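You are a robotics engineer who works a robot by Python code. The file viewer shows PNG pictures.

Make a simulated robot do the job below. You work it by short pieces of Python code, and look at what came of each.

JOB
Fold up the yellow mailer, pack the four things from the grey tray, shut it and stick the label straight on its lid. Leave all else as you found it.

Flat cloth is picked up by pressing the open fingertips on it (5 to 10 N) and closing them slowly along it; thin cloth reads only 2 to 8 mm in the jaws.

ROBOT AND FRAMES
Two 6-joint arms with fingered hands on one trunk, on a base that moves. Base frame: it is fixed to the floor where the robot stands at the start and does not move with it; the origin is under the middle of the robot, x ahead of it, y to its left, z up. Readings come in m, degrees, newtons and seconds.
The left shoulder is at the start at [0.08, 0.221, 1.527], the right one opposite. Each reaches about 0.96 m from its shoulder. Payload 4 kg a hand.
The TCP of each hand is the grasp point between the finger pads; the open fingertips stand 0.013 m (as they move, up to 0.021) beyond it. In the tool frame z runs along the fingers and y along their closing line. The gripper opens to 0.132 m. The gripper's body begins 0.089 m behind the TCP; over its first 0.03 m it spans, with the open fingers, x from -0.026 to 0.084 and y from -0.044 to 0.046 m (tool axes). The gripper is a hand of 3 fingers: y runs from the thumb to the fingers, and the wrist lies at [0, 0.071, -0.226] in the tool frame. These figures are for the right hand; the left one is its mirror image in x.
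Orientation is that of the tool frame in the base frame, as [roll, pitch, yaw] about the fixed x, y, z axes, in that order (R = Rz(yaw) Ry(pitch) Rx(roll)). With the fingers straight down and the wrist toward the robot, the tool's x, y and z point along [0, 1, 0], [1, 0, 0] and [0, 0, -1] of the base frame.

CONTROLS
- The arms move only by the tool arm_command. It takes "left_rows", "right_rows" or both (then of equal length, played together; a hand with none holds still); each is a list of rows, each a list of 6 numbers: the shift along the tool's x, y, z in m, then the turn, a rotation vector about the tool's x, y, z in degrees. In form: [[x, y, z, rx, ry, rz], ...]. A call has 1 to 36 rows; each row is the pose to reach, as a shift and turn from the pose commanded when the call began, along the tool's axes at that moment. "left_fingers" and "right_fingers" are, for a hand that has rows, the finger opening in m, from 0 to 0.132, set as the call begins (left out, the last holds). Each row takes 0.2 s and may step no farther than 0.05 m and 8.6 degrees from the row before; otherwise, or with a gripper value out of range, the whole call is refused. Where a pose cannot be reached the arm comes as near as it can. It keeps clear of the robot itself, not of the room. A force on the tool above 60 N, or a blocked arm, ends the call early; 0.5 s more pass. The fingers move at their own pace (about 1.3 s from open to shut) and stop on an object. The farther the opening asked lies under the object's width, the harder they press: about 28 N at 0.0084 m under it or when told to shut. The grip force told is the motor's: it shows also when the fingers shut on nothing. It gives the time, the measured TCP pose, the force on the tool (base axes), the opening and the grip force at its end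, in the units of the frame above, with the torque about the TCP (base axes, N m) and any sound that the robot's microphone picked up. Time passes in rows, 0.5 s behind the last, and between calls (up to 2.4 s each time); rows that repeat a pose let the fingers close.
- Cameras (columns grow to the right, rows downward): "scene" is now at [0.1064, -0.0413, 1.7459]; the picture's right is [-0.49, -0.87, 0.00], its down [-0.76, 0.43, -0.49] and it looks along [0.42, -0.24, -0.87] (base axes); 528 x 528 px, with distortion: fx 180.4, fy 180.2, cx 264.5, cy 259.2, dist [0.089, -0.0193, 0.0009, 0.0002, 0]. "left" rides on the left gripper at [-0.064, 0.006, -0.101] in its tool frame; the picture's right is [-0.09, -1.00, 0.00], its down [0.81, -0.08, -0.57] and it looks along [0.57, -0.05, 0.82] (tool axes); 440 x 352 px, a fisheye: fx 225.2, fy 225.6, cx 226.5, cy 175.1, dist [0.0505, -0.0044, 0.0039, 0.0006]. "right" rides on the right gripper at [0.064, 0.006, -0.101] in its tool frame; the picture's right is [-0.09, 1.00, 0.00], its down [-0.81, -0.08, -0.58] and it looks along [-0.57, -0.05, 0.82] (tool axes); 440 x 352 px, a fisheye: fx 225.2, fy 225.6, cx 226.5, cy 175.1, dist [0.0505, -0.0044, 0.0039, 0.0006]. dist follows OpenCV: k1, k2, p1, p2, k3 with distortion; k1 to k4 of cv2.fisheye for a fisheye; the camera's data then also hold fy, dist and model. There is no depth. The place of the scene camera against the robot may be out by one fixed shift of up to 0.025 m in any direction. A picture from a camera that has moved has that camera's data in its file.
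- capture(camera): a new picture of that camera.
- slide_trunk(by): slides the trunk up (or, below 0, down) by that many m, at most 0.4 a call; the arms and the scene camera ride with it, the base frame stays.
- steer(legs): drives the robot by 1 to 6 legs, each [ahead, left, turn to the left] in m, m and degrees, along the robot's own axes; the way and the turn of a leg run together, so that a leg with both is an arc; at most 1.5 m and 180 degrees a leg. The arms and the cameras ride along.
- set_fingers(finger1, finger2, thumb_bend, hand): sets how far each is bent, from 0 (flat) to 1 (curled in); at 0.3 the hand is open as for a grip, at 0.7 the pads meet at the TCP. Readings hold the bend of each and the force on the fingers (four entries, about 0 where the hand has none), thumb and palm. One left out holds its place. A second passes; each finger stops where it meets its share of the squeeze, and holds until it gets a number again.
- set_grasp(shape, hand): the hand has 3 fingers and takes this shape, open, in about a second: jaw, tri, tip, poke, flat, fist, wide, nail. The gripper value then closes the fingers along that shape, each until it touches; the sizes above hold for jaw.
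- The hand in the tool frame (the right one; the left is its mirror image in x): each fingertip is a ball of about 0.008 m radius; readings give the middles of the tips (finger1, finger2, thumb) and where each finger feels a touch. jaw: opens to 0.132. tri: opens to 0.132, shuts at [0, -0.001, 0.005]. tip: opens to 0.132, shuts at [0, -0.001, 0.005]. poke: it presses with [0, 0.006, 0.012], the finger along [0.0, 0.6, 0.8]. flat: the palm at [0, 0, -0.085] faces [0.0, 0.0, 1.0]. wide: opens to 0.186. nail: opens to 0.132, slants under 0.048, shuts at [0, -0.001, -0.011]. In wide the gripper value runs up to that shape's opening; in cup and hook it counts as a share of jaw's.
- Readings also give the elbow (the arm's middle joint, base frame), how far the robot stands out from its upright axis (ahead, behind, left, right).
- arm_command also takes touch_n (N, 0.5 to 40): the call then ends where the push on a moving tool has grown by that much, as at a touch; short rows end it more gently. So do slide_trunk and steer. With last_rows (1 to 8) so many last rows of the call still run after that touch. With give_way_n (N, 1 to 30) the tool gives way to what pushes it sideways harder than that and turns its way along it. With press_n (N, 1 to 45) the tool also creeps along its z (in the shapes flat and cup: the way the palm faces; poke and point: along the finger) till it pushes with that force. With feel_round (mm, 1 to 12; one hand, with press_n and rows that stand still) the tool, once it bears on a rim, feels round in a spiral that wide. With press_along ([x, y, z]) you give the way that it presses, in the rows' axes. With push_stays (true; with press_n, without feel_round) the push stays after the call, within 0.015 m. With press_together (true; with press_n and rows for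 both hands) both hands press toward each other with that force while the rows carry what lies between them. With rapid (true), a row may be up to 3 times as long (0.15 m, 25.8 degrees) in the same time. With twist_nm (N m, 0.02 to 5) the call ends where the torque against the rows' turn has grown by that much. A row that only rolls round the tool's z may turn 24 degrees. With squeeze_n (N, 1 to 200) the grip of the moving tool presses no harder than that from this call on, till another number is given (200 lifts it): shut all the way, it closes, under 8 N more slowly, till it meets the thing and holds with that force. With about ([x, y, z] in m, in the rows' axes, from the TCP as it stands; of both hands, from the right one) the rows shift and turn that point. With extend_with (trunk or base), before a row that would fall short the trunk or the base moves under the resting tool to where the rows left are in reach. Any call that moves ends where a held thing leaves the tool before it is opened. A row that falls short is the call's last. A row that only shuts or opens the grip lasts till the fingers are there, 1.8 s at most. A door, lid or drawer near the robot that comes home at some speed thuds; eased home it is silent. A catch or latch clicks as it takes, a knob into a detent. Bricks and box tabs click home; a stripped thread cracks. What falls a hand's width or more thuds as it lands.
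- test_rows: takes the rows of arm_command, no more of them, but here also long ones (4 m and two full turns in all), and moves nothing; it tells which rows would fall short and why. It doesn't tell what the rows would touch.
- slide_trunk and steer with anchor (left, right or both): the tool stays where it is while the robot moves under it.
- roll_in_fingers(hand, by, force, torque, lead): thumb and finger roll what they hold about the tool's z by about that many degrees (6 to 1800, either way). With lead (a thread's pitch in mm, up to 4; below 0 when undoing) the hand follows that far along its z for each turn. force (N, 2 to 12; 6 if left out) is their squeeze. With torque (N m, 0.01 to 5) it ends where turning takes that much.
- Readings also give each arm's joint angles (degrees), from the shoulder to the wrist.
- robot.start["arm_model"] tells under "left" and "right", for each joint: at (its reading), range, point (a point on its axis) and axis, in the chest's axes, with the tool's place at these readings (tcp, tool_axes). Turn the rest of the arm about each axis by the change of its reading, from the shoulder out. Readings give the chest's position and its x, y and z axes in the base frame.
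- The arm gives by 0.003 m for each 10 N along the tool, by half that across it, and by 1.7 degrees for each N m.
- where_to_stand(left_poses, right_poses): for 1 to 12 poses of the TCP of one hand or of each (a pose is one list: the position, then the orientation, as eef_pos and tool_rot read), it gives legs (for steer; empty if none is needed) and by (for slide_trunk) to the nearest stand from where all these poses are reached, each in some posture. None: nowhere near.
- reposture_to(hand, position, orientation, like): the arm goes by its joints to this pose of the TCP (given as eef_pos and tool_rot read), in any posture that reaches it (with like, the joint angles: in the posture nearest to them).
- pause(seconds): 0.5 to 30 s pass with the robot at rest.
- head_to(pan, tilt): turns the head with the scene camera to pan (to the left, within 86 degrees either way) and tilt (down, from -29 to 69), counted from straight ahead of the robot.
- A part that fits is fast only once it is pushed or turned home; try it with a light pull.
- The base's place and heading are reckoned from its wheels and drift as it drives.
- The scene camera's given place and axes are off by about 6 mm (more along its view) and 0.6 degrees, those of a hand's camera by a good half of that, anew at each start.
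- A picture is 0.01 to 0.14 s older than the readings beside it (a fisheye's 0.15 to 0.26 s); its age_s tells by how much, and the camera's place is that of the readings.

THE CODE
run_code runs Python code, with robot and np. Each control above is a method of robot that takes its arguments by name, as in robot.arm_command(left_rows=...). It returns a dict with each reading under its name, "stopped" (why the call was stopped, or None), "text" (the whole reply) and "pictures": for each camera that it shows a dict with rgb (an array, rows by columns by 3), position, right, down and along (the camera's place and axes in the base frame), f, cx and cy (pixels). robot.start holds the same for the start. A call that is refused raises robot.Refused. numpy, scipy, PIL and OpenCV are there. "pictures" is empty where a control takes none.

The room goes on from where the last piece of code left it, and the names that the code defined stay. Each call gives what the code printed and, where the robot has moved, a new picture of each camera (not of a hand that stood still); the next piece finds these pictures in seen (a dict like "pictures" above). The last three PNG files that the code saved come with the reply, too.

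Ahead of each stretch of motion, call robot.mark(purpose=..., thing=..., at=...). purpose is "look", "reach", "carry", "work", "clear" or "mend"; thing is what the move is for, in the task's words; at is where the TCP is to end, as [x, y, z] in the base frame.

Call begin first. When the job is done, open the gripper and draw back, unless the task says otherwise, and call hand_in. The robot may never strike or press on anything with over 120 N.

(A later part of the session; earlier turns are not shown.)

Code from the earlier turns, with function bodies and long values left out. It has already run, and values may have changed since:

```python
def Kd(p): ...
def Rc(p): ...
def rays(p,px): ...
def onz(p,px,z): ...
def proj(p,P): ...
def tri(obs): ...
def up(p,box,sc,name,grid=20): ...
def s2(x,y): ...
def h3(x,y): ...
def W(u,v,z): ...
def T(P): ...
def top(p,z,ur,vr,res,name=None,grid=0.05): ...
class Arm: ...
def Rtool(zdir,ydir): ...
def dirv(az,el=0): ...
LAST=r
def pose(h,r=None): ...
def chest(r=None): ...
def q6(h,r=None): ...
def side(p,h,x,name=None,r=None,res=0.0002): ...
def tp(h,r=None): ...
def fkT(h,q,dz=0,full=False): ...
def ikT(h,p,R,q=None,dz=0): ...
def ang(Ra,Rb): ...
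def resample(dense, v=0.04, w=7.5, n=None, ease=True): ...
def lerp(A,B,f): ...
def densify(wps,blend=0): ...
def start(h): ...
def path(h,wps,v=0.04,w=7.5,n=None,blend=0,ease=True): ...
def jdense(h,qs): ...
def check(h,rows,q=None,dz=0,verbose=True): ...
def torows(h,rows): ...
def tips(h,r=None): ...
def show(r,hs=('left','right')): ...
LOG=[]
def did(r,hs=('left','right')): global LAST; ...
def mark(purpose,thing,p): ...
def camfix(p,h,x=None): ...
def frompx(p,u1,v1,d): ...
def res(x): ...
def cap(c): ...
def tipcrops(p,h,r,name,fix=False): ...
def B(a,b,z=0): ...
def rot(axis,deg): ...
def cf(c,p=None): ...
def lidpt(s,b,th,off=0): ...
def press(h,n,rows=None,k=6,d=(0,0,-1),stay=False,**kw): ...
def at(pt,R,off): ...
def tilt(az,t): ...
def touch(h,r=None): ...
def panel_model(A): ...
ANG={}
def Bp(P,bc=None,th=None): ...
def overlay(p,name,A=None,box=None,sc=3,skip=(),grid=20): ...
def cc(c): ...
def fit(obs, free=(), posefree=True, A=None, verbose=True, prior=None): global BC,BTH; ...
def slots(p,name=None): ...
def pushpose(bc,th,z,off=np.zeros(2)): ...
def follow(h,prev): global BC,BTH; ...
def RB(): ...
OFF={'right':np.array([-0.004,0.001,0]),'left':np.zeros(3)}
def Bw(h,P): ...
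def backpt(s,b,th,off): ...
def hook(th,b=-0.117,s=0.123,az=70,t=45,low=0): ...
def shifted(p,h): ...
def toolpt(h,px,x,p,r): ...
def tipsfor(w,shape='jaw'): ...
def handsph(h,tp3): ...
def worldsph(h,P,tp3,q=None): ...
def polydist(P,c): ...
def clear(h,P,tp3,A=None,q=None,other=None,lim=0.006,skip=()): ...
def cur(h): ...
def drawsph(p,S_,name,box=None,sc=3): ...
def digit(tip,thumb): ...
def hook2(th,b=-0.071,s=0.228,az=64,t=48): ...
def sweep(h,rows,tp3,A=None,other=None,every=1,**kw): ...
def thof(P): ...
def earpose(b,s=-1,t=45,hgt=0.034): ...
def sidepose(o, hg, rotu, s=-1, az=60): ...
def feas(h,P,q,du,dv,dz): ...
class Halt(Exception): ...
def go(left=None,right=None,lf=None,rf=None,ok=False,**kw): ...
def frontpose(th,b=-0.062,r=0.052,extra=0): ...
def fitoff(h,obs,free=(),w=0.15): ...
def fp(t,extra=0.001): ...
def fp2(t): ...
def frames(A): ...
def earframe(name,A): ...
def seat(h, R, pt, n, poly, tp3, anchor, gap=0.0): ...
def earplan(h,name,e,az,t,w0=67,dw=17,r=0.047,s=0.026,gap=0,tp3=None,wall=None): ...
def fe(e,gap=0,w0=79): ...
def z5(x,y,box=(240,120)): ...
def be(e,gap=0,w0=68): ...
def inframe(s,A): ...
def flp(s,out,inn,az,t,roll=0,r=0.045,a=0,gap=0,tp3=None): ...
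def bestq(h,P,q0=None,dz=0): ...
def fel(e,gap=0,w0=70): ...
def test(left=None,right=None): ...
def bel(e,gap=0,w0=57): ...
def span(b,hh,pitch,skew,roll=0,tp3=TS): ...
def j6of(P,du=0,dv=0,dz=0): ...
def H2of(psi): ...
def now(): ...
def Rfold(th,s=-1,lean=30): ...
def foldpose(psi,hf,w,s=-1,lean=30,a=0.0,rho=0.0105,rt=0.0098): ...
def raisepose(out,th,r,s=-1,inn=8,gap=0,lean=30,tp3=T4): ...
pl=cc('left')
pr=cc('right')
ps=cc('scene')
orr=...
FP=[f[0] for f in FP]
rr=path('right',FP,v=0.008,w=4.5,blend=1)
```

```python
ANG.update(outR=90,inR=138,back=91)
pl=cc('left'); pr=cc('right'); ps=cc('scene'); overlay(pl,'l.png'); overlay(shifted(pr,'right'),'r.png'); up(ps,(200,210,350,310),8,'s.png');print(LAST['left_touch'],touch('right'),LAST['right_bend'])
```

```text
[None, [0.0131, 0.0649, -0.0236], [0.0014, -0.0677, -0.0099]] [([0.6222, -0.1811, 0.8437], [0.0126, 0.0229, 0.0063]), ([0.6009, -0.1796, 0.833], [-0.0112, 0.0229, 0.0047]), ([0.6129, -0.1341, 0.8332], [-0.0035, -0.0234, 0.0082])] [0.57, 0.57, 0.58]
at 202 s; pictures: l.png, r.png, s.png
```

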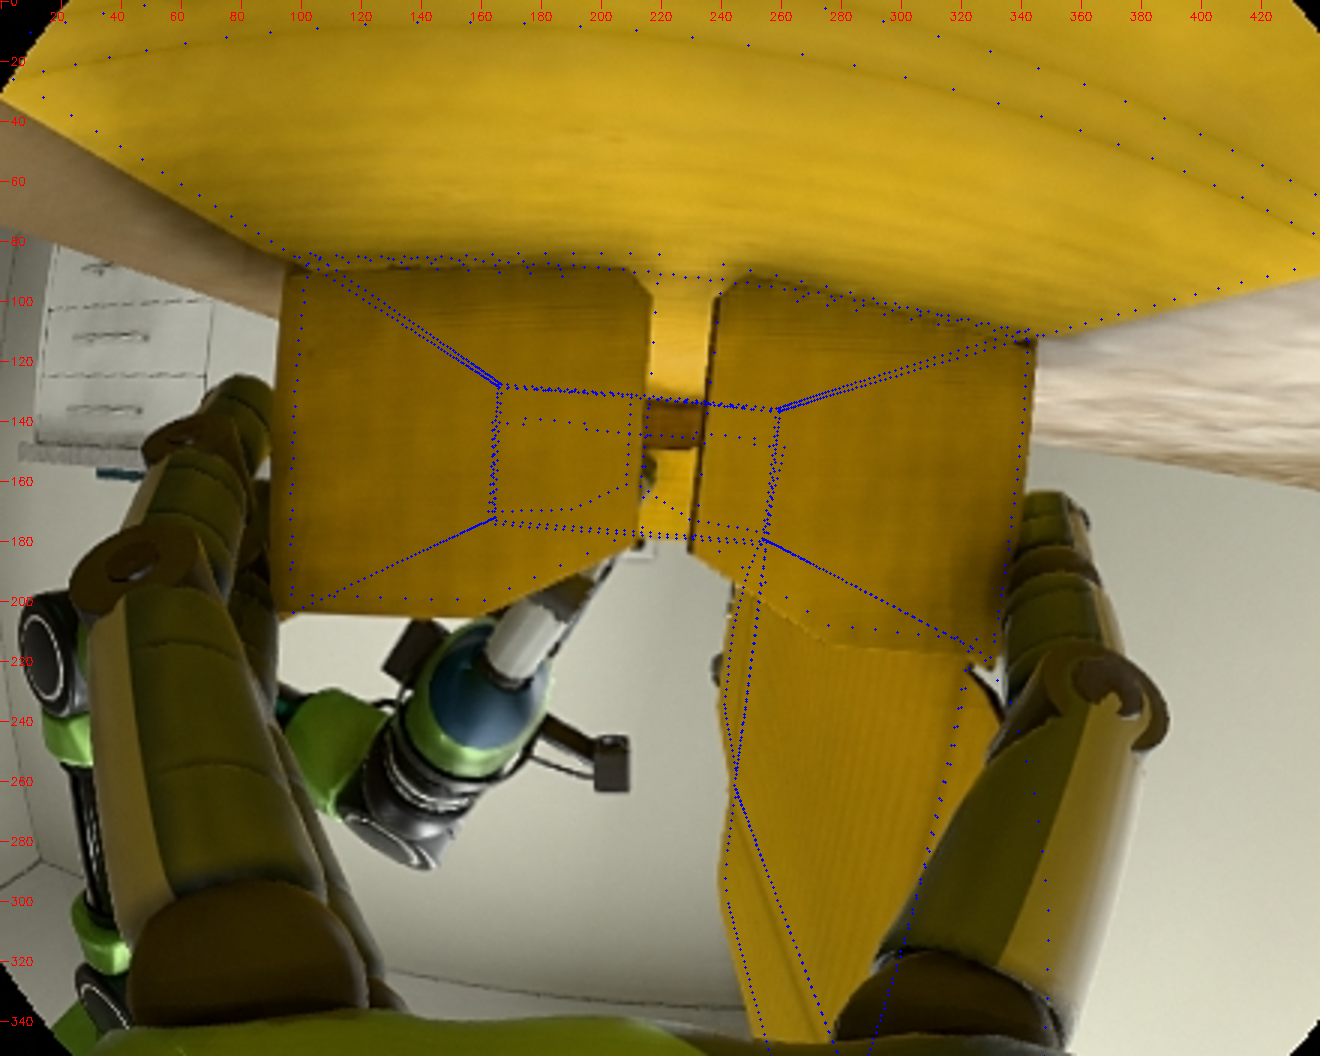

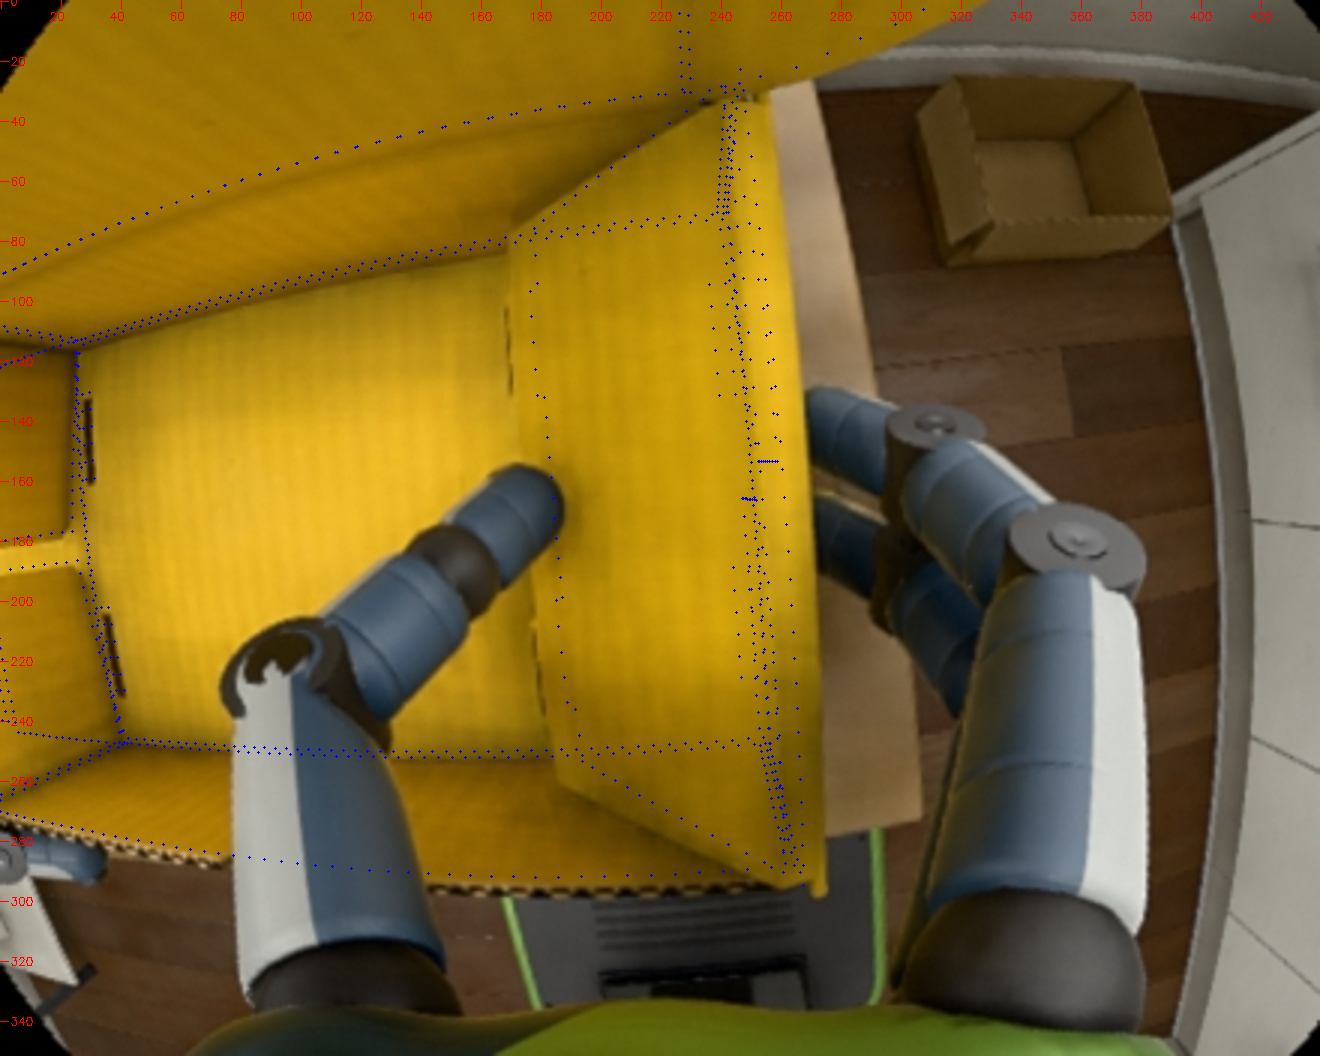

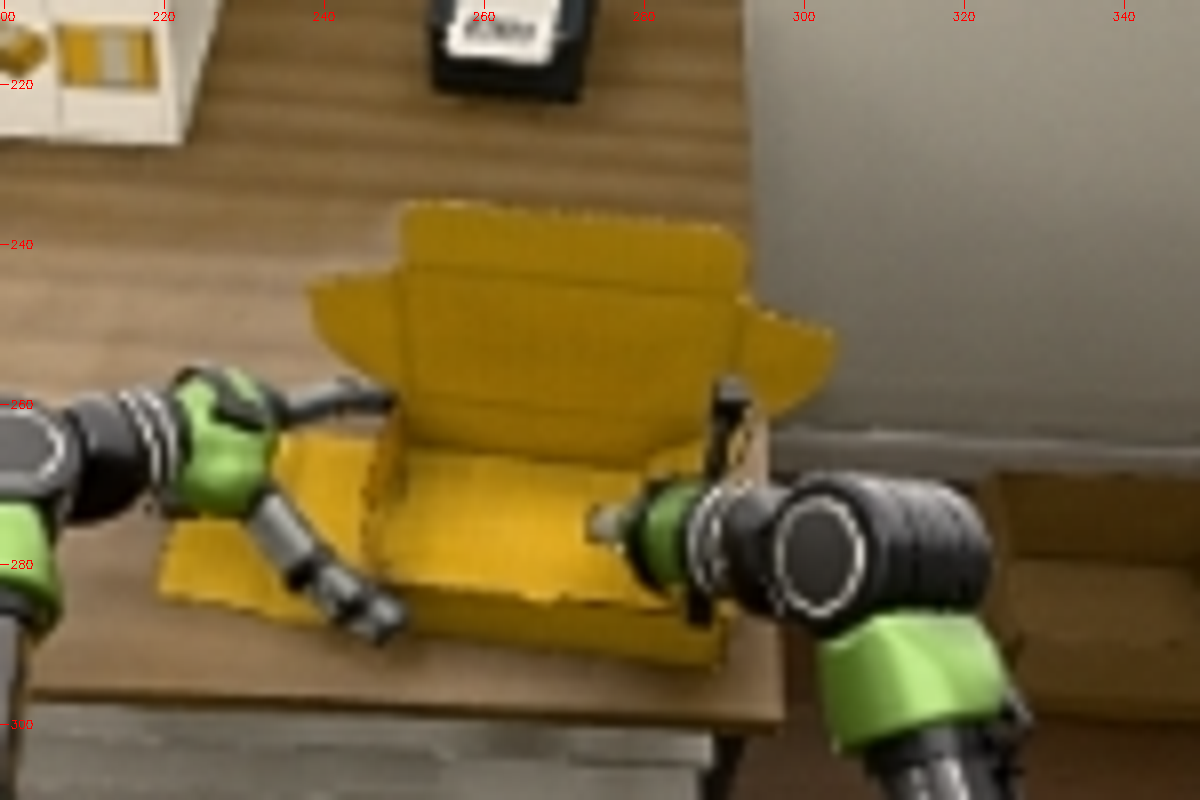

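```python
p0,R0=start('right'); p0=tp('right')[0]
P1_=(p0+RB()@[0,-0.019,-0.008],Rfold(0))
print(P1_[0])
mark('work','right inner wall of the mailer',P1_[0])
go(right=path('right',[P1_],n=5,ease=False)+[P1_]*3,rf=0.0,squeeze_n=10,ok=True); show(LAST,('left',))
```

```text
[ 0.6085 -0.1761  0.8344]
t 204.3 stopped: None
  > right joints allow a turn about the tool's z of: [60.0, -290.0]
  right p [ 0.6077 -0.1773  0.8337] z [ 0.5  -0.04 -0.87] y [-0.08 -1.    0.  ] F [-0.5 -1.   1.8] w 0.0157 ff [1.8, 1.9, 0.0, 0.0, 2.2, 0.0] q [-10.  -4. 103.  36. -66.  87.]
     tips [[0.6189, -0.1921, 0.8359], [0.5982, -0.1909, 0.8241], [0.6099, -0.1645, 0.8312]]
t 204.3 stopped: None
  > right joints allow a turn about the tool's z of: [60.0, -290.0]
  left p [0.6254 0.0215 0.8395] z [-0.03 -0.86 -0.5 ] y [-1.    0.04  0.  ] F [-0.6  1.  -0.6] w 0.1417 ff [0.0, 1.4, 0.1, 0.0, 1.1, 0.0] q [ 11.   6.  79.  66. -58. 168.]
     tips [[0.5466, 0.0286, 0.8279], [0.5463, 0.0153, 0.8485], [0.7053, 0.017, 0.8384]]
at 204 s; pictures: scene, right
```

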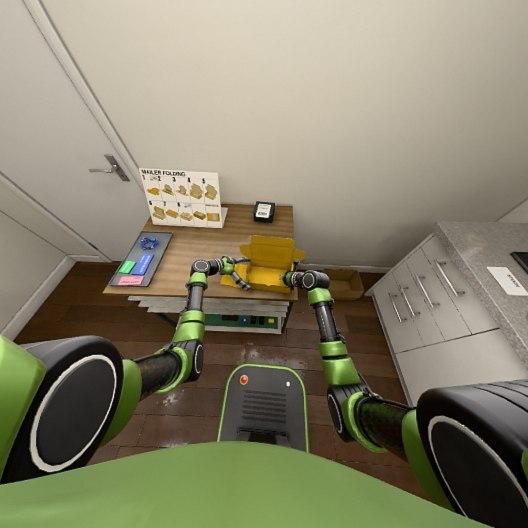

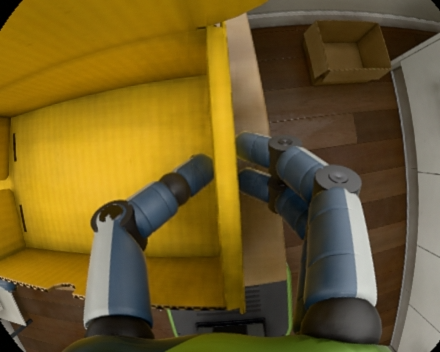

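```python
ANG.update(outR=90,inR=180,back=91)
pl=cc('left'); pr=cc('right'); ps=cc('scene'); overlay(pl,'l.png'); up(pr,None,3,'r.png'); up(ps,(200,210,350,310),8,'s.png');print(LAST['left_touch'],touch('right'),LAST['right_bend'])
```

```text
[None, [0.014, 0.0655, -0.0211], [0.0009, -0.0676, -0.0058]] [([0.6199, -0.1862, 0.8364], [0.0124, 0.0079, 0.0041]), ([0.5995, -0.1831, 0.8253], [-0.0109, 0.0064, 0.0034]), ([0.6095, -0.1708, 0.8302], [-0.0007, -0.0066, 0.0036])] [0.67, 0.67, 0.66]
at 204 s; pictures: l.png, r.png, s.png
```

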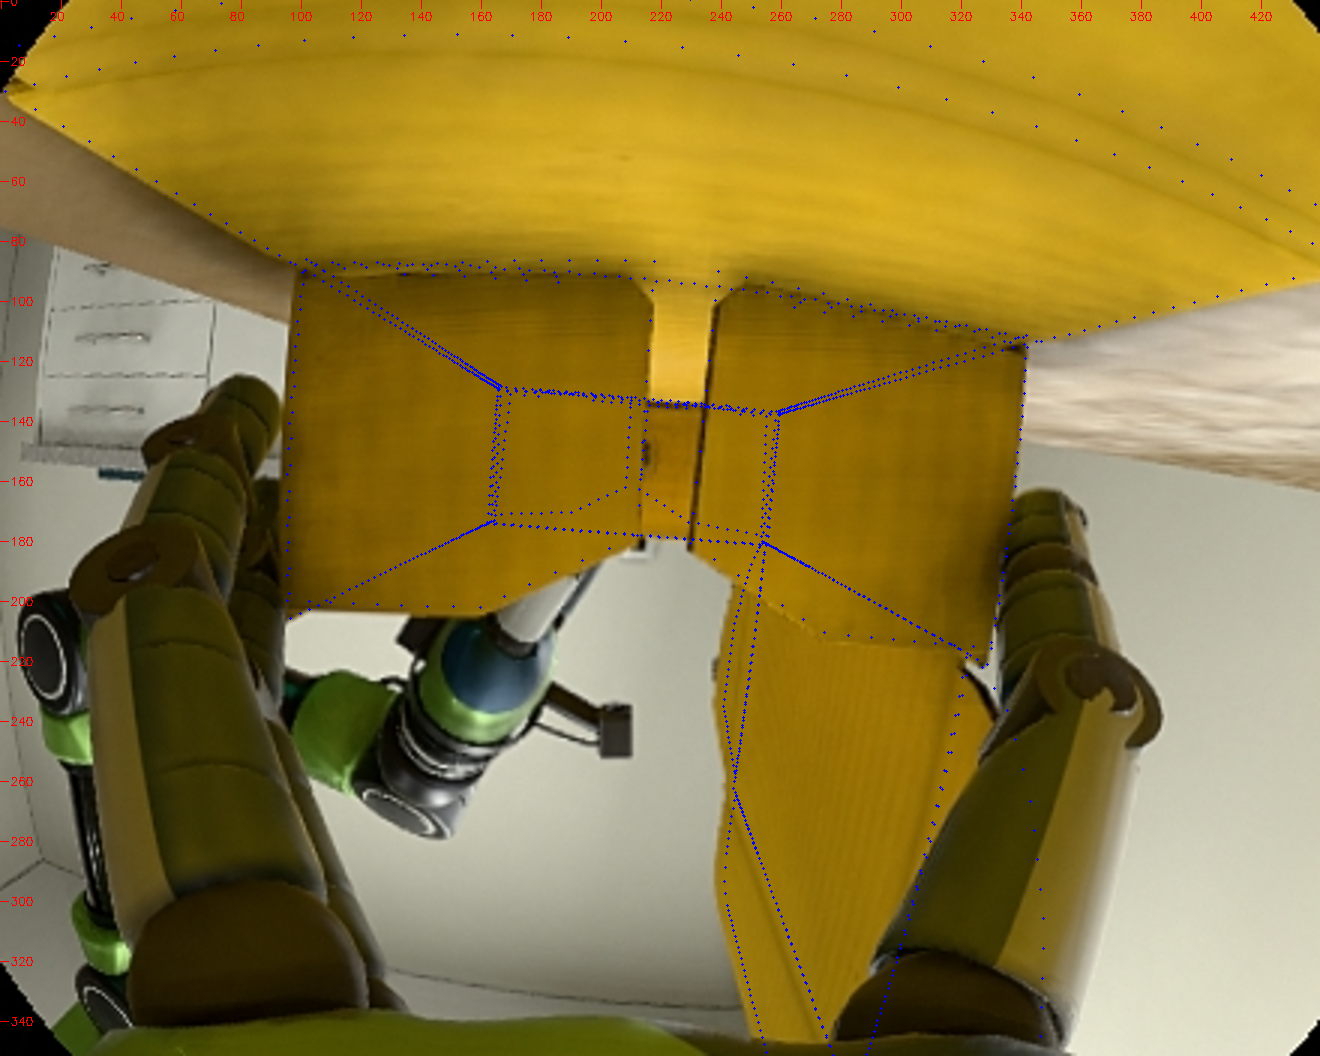

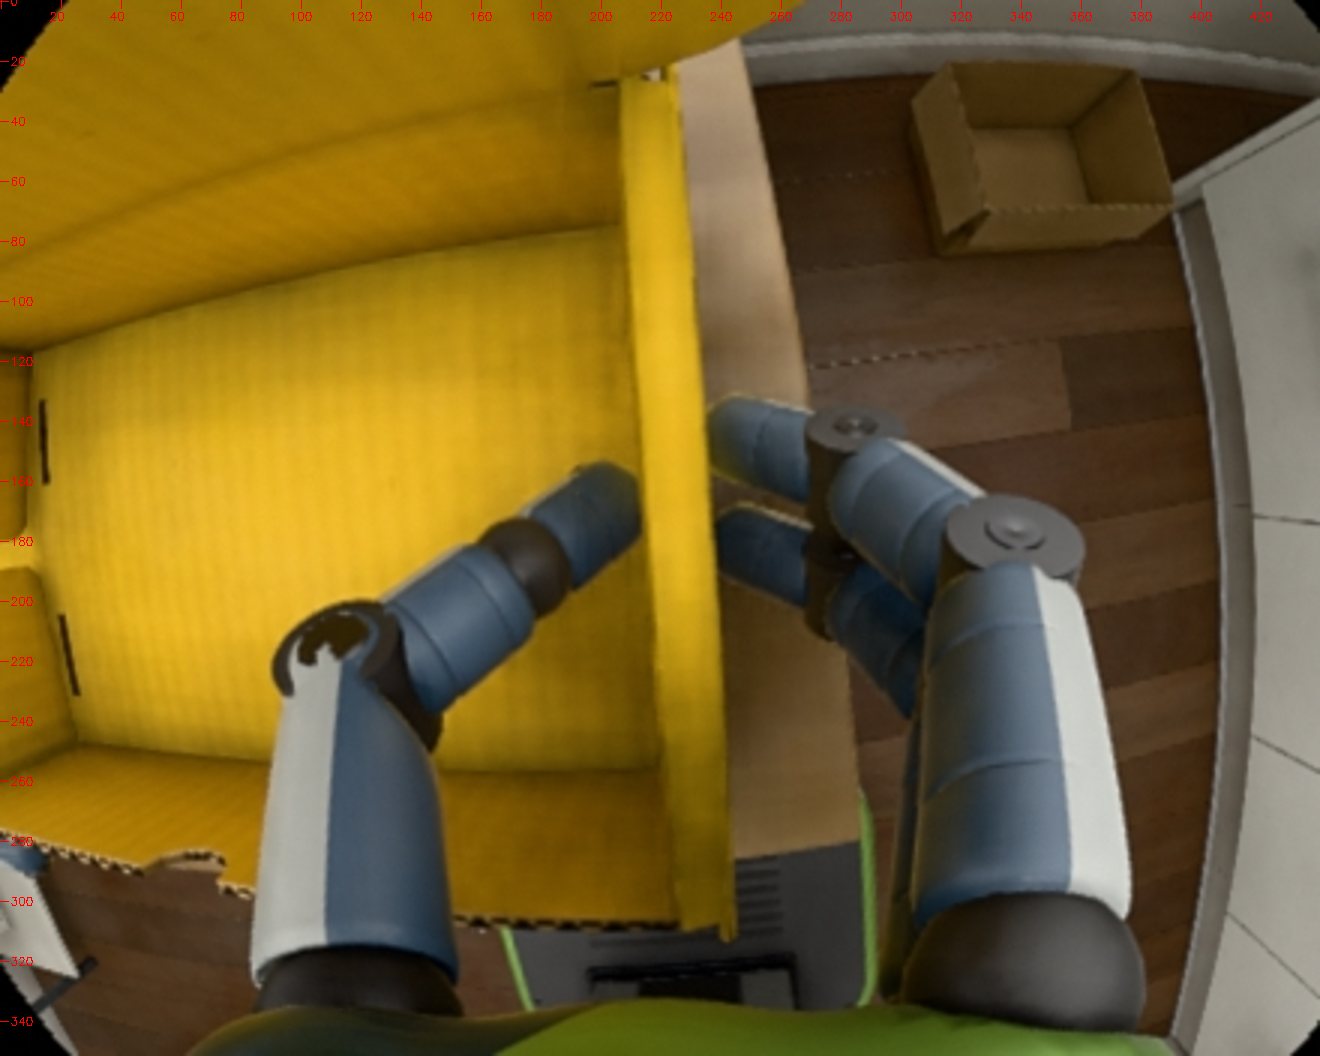

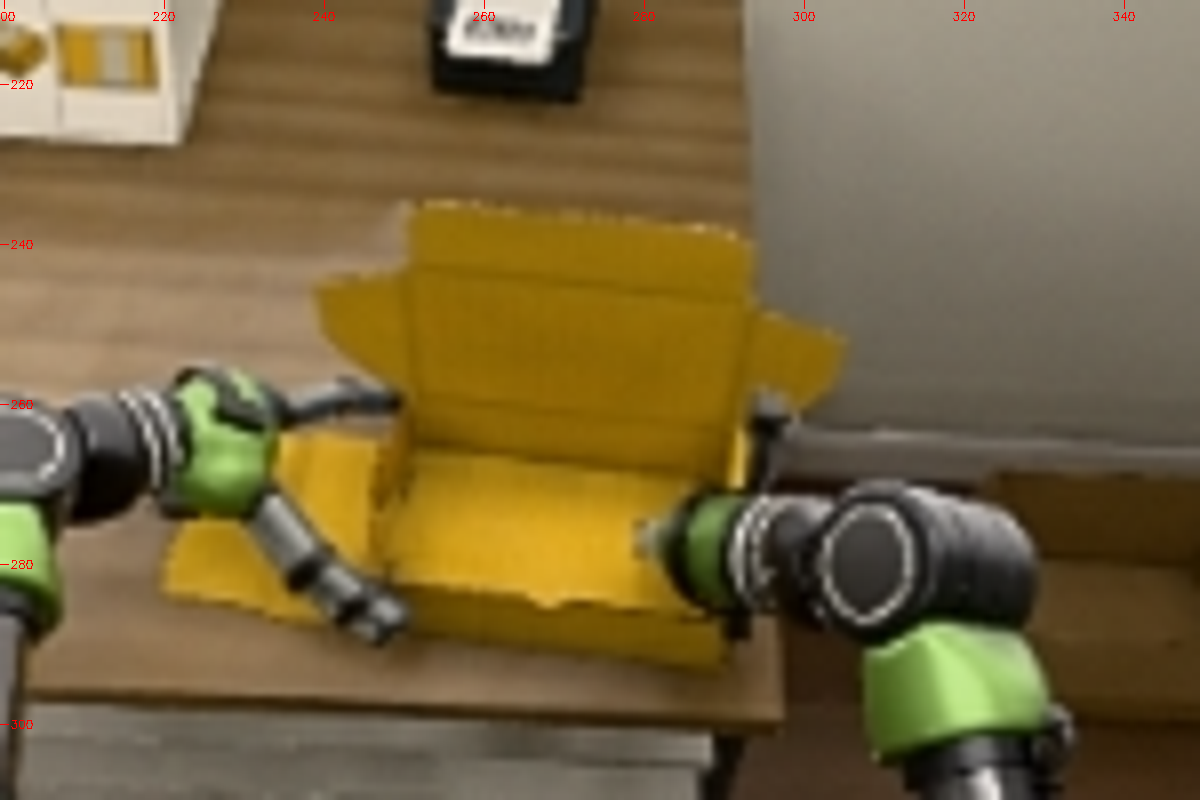

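```python
mark('work','tabs of the right side wall',tp('right')[0])
p0,R0=tp('right')
r=go(right=[(p0,R0)]*6,rf=0.0,squeeze_n=16,press_n=9,press_along=(R0.T@np.array([0,0,-1.])).round(4).tolist(),ok=True); show(LAST,('left',)); print(r['text'][-1200:])
```

```text
t 206.2 stopped: None
  > right joints allow a turn about the tool's z of: [50.0, -280.0]
  right p [ 0.6079 -0.1765  0.8326] z [ 0.5  -0.04 -0.87] y [-0.08 -1.    0.  ] F [-0.8 -4.3  9.1] w 0.0128 ff [7.5, 7.6, 0.1, 0.0, 10.5, 0.0] q [-11.  -4. 102.  36. -66.  87.]
     tips [[0.619, -0.1895, 0.835], [0.5977, -0.1872, 0.8233], [0.6095, -0.1674, 0.8313]]
t 206.2 stopped: None
  > right joints allow a turn about the tool's z of: [50.0, -280.0]
  left p [0.6252 0.0214 0.8396] z [-0.03 -0.86 -0.5 ] y [-1.    0.04  0.  ] F [0.6 1.1 0.5] w 0.1413 ff [0.1, 1.0, 0.1, 0.0, 0.9, 0.0] q [ 11.   7.  78.  66. -58. 168.]
     tips [[0.5464, 0.0286, 0.828], [0.5451, 0.0164, 0.85], [0.7051, 0.0175, 0.8385]]
9, 0.0018], [-0.0003, -0.08, 0.0012]]
left_touch: [-, [0.0127, 0.0647, -0.0221], [0.0016, -0.0685, -0.007]]
left_joint angles: [11.4, 6.6, 0.0, 78.5, 66.2, -58.3, 168.2]
left_elbow: [0.2691, 0.0762, 1.022]
right_eef_pos: [0.5128, -0.3711, 0.8326]
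right_tool_rot: [179.8, -30.1, -24.3]
right_wrist_force: [-2.2, -3.8, 9.1]
right_mean force: [-1.82, -3.03, 6.53]
right_ft_torque: [-0.09, 0.01, 0.0]
right_gripper_width: 0.0128
right_finger_force: 16.1
right_shape: jaw
right_bend: [0.68, 0.69, 0.67]
right_finger forces: [7.5, 7.6, 0.1, 0.0, 10.5, 0.0]
right_fingertips: [[0.0117, 0.012, 0.0041], [-0.0127, 0.0115, 0.0034], [0.0001, -0.0092, 0.0015]]
right_touch: [[0.0125, 0.0064, 0.0042], [-0.0108, 0.006, 0.0048], [-0.0005, -0.0029, 0.0019]]
right_joint angles: [-10.6, -3.7, 0.0, 102.5, 35.9, -65.5, 86.8]
right_elbow: [0.0415, -0.3238, 1.0147]
right joints allow a turn about the tool's z of: [50.0, -280.0]
trunk travel left (down, up): [-0.643, 0.197]
robot x, y, heading: [0.0369, -0.0821, -21.9]
stands out: [0.652, 0.29, 0.369, 0.304]
chest position: [0.0372, -0.0866, 1.3897]
chest axes: [[0.9305, -0.3664, -0.0011], [0.3664, 0.9305, 0.0], [0.0011, -0.0004, 1.0]]
head pan, tilt: [4.9, 55.0]
at 206 s; pictures: scene, right
```

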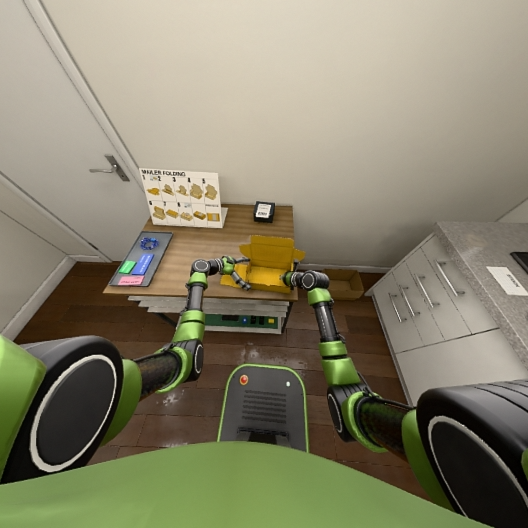

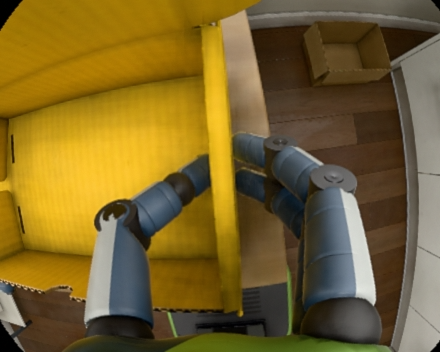

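```python
print(set(k for r in LOG[-6:] for k in r.keys())-set(LOG[0].keys()))
print([l for r in LOG for l in r['text'].split('\n') if 'sound' in l.lower() or 'click' in l.lower() or 'hear' in l.lower()])
pr=cc('right'); pl=cc('left')
up(pr,(180,5,260,85),12,'r2.png',10); up(pr,(190,260,270,340),12,'r3.png',10); up(pl,(195,120,255,200),12,'l2.png',10);
```

```text
{'right_mean force', 'left_touch', 'right_touch', 'left_mean force'}
[]
at 206 s; pictures: r2.png, r3.png, l2.png
```

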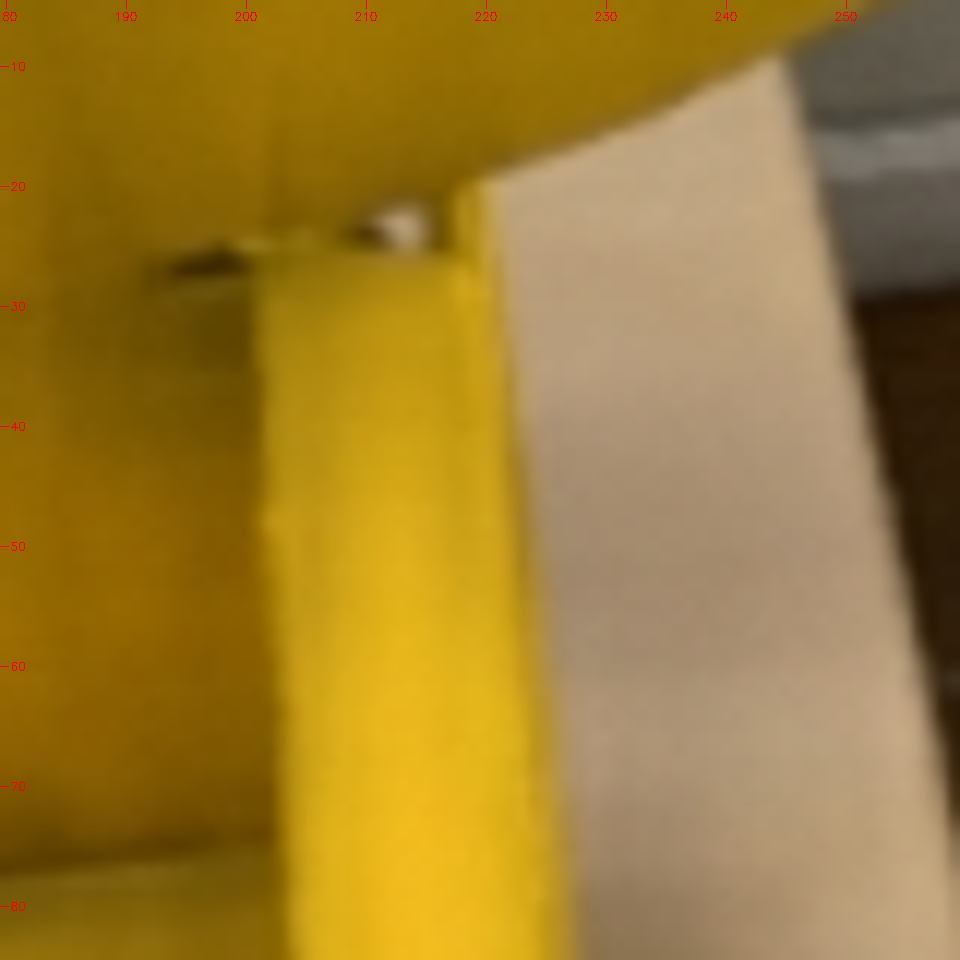

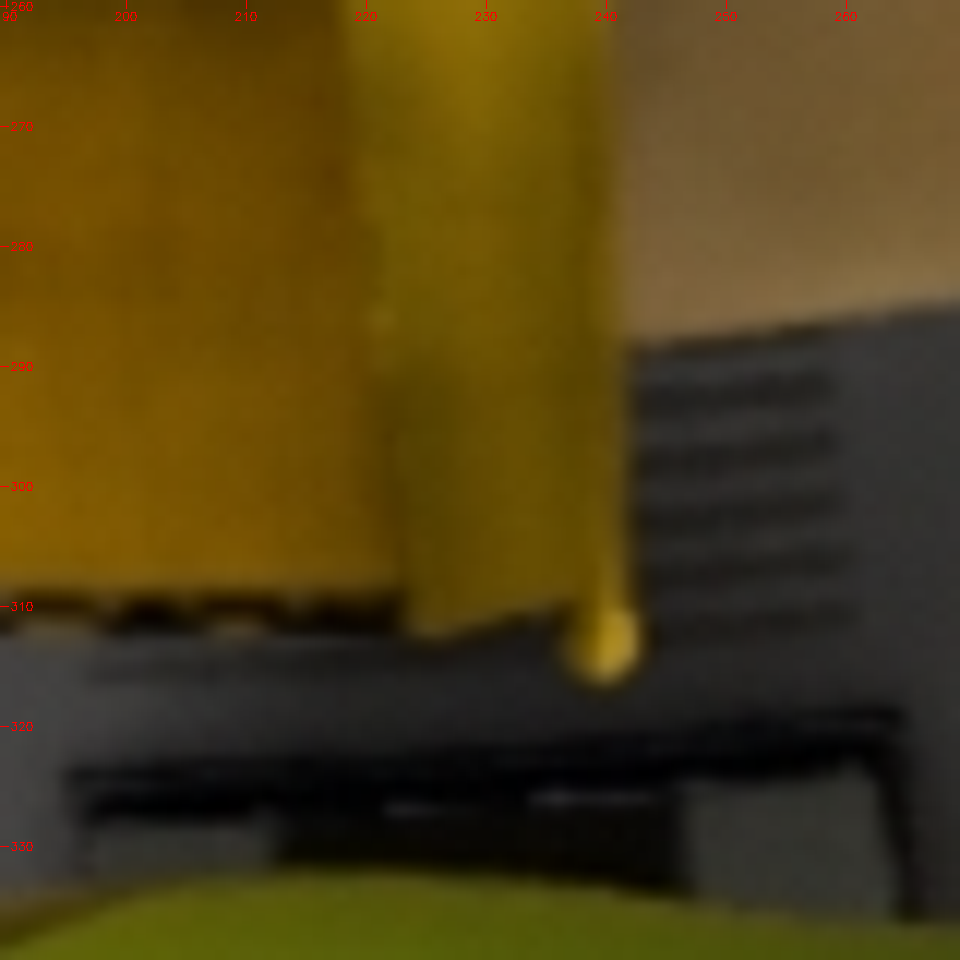

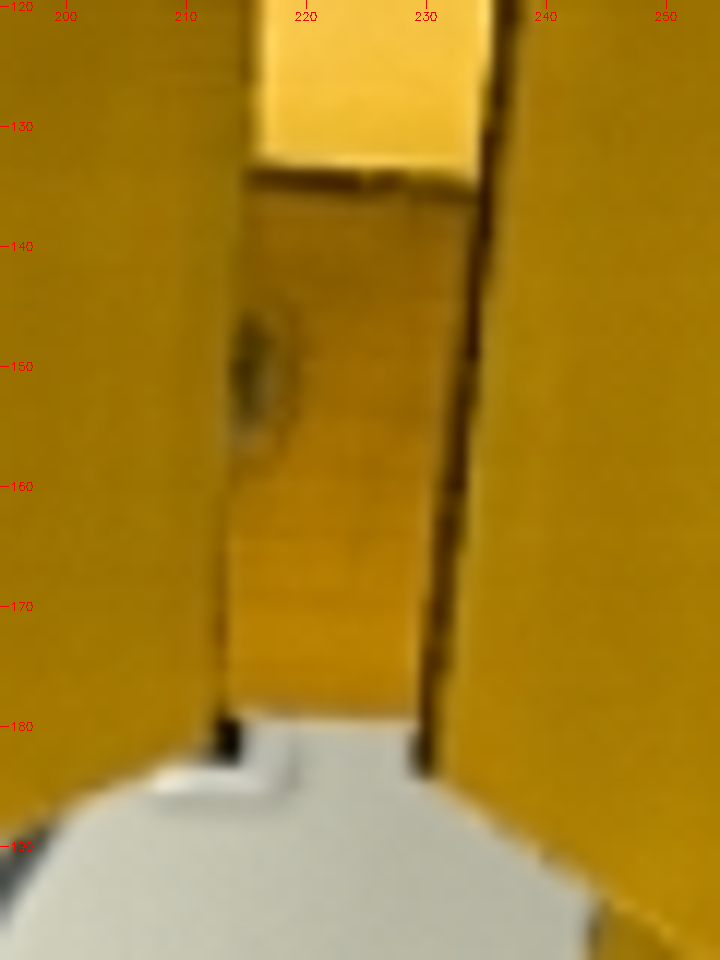

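```python
p0,R0=tp('right'); c=np.mean([t[0] for t in touch('right')],0); c=(np.array(touch('right')[2][0])+(np.array(touch('right')[0][0])+np.array(touch('right')[1][0]))/2)/2; print(c)
def rollpinch(th,d=(0,0,0)):
    M=RB()@rot([1,0,0],th)@RB().T; return (c+M@(p0-c)+d,M@R0)
rr=[rollpinch(0,[0,-0.0005,0])]*3+[rollpinch(t,[0,-0.0008,-0.001*min(1,-t/6)]) for t in (-3,-6,-9,-12,-15,-16,-16)]
print(clear('right',rr[-1],np.array(LAST['right_fingertips']),lim=0.008))
go(right=rr,rf=0.0,squeeze_n=27,ok=True); show(LAST,('left',)); print(touch('right'),LAST['right_ft_torque'])
```

```text
[ 0.6095 -0.1783  0.8299]
{'f1m-bearR': 4, 'thm-bearR': 5, 'f1t-bearR': 2, 'tht-bearR': 1, 'thm-fearR': -2, 'tht-fearR': -5, 'f1m-outR': 6, 'thm-outR': 1, 'f1t-outR': 4, 'tht-outR': -3, 'f2t-outR': 7, 'thm-inR': -3, 'f1t-inR': 7, 'tht-inR': -6}
t 208.8 stopped: None
  > right joints allow a turn about the tool's z of: [50.0, -80.0]
  right p [ 0.6081 -0.1764  0.831 ] z [ 0.48 -0.28 -0.83] y [-0.08 -0.96  0.27] F [0.5 0.9 3.9] w 0.0123 ff [14.6, 10.2, 0.0, 0.0, 25.2, 0.0] q [-19.  -1. 102.  16. -68.  96.]
     tips [[0.6199, -0.189, 0.837], [0.5977, -0.1872, 0.8257], [0.6097, -0.1691, 0.8281]]
t 208.8 stopped: None
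  > right joints allow a turn about the tool's z of: [50.0, -80.0]
  left p [0.6254 0.0215 0.8394] z [-0.03 -0.86 -0.5 ] y [-1.    0.04  0.  ] F [-0.2  0.  -0.3] w 0.1377 ff [0.0, 0.9, 0.0, 0.1, 0.7, 0.1] q [ 11.   6.  79.  66. -58. 168.]
     tips [[0.5466, 0.0286, 0.8278], [0.5478, 0.0158, 0.8498], [0.7053, 0.0176, 0.8383]]
[([0.6198, -0.1849, 0.8364], [0.0123, 0.0086, 0.0035]), ([0.5991, -0.1829, 0.8252], [-0.0111, 0.0053, 0.0023]), ([0.6079, -0.1736, 0.8284], [-0.0012, -0.0034, 0.0013])] [0.16, -0.12, -0.09]
at 209 s; pictures: scene, right, left
```

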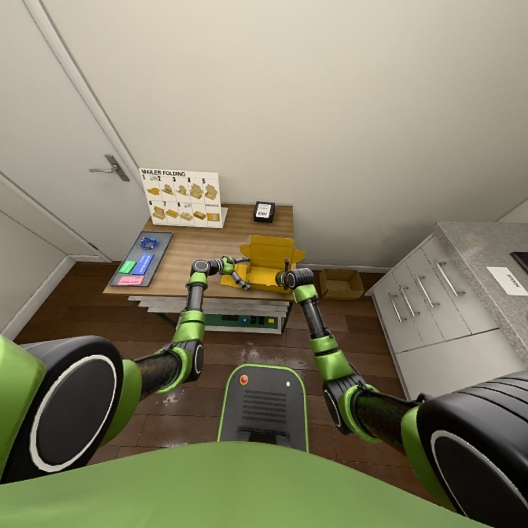

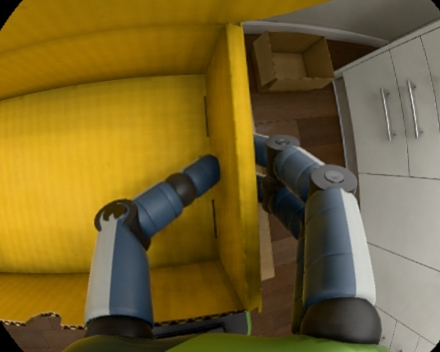

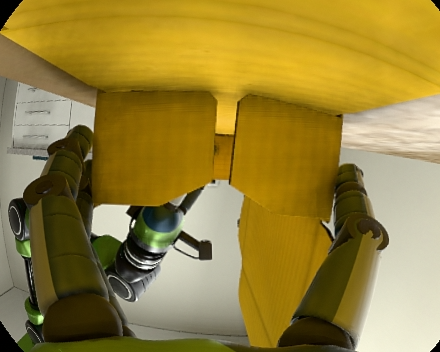

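```python
pr=cc('right'); pl=cc('left')
up(pr,(180,60,260,160),11,'r2.png',10); up(pr,(190,180,280,320),8,'r3.png',10); up(pl,(195,120,255,200),12,'l2.png',10); print(LAST['text'][-500:])
```

```text
3, 0.0023], [-0.0012, -0.0034, 0.0013]]
right_joint angles: [-18.9, -1.3, 0.0, 101.7, 16.4, -68.5, 95.5]
right_elbow: [0.0601, -0.3243, 1.0137]
right joints allow a turn about the tool's z of: [50.0, -80.0]
trunk travel left (down, up): [-0.643, 0.197]
robot x, y, heading: [0.0369, -0.0821, -21.9]
stands out: [0.652, 0.29, 0.369, 0.311]
chest position: [0.0378, -0.0861, 1.3892]
chest axes: [[0.9305, -0.3663, -0.0017], [0.3663, 0.9305, -0.0005], [0.0018, -0.0002, 1.0]]
head pan, tilt: [4.9, 55.0]
at 209 s; pictures: r2.png, r3.png, l2.png
```

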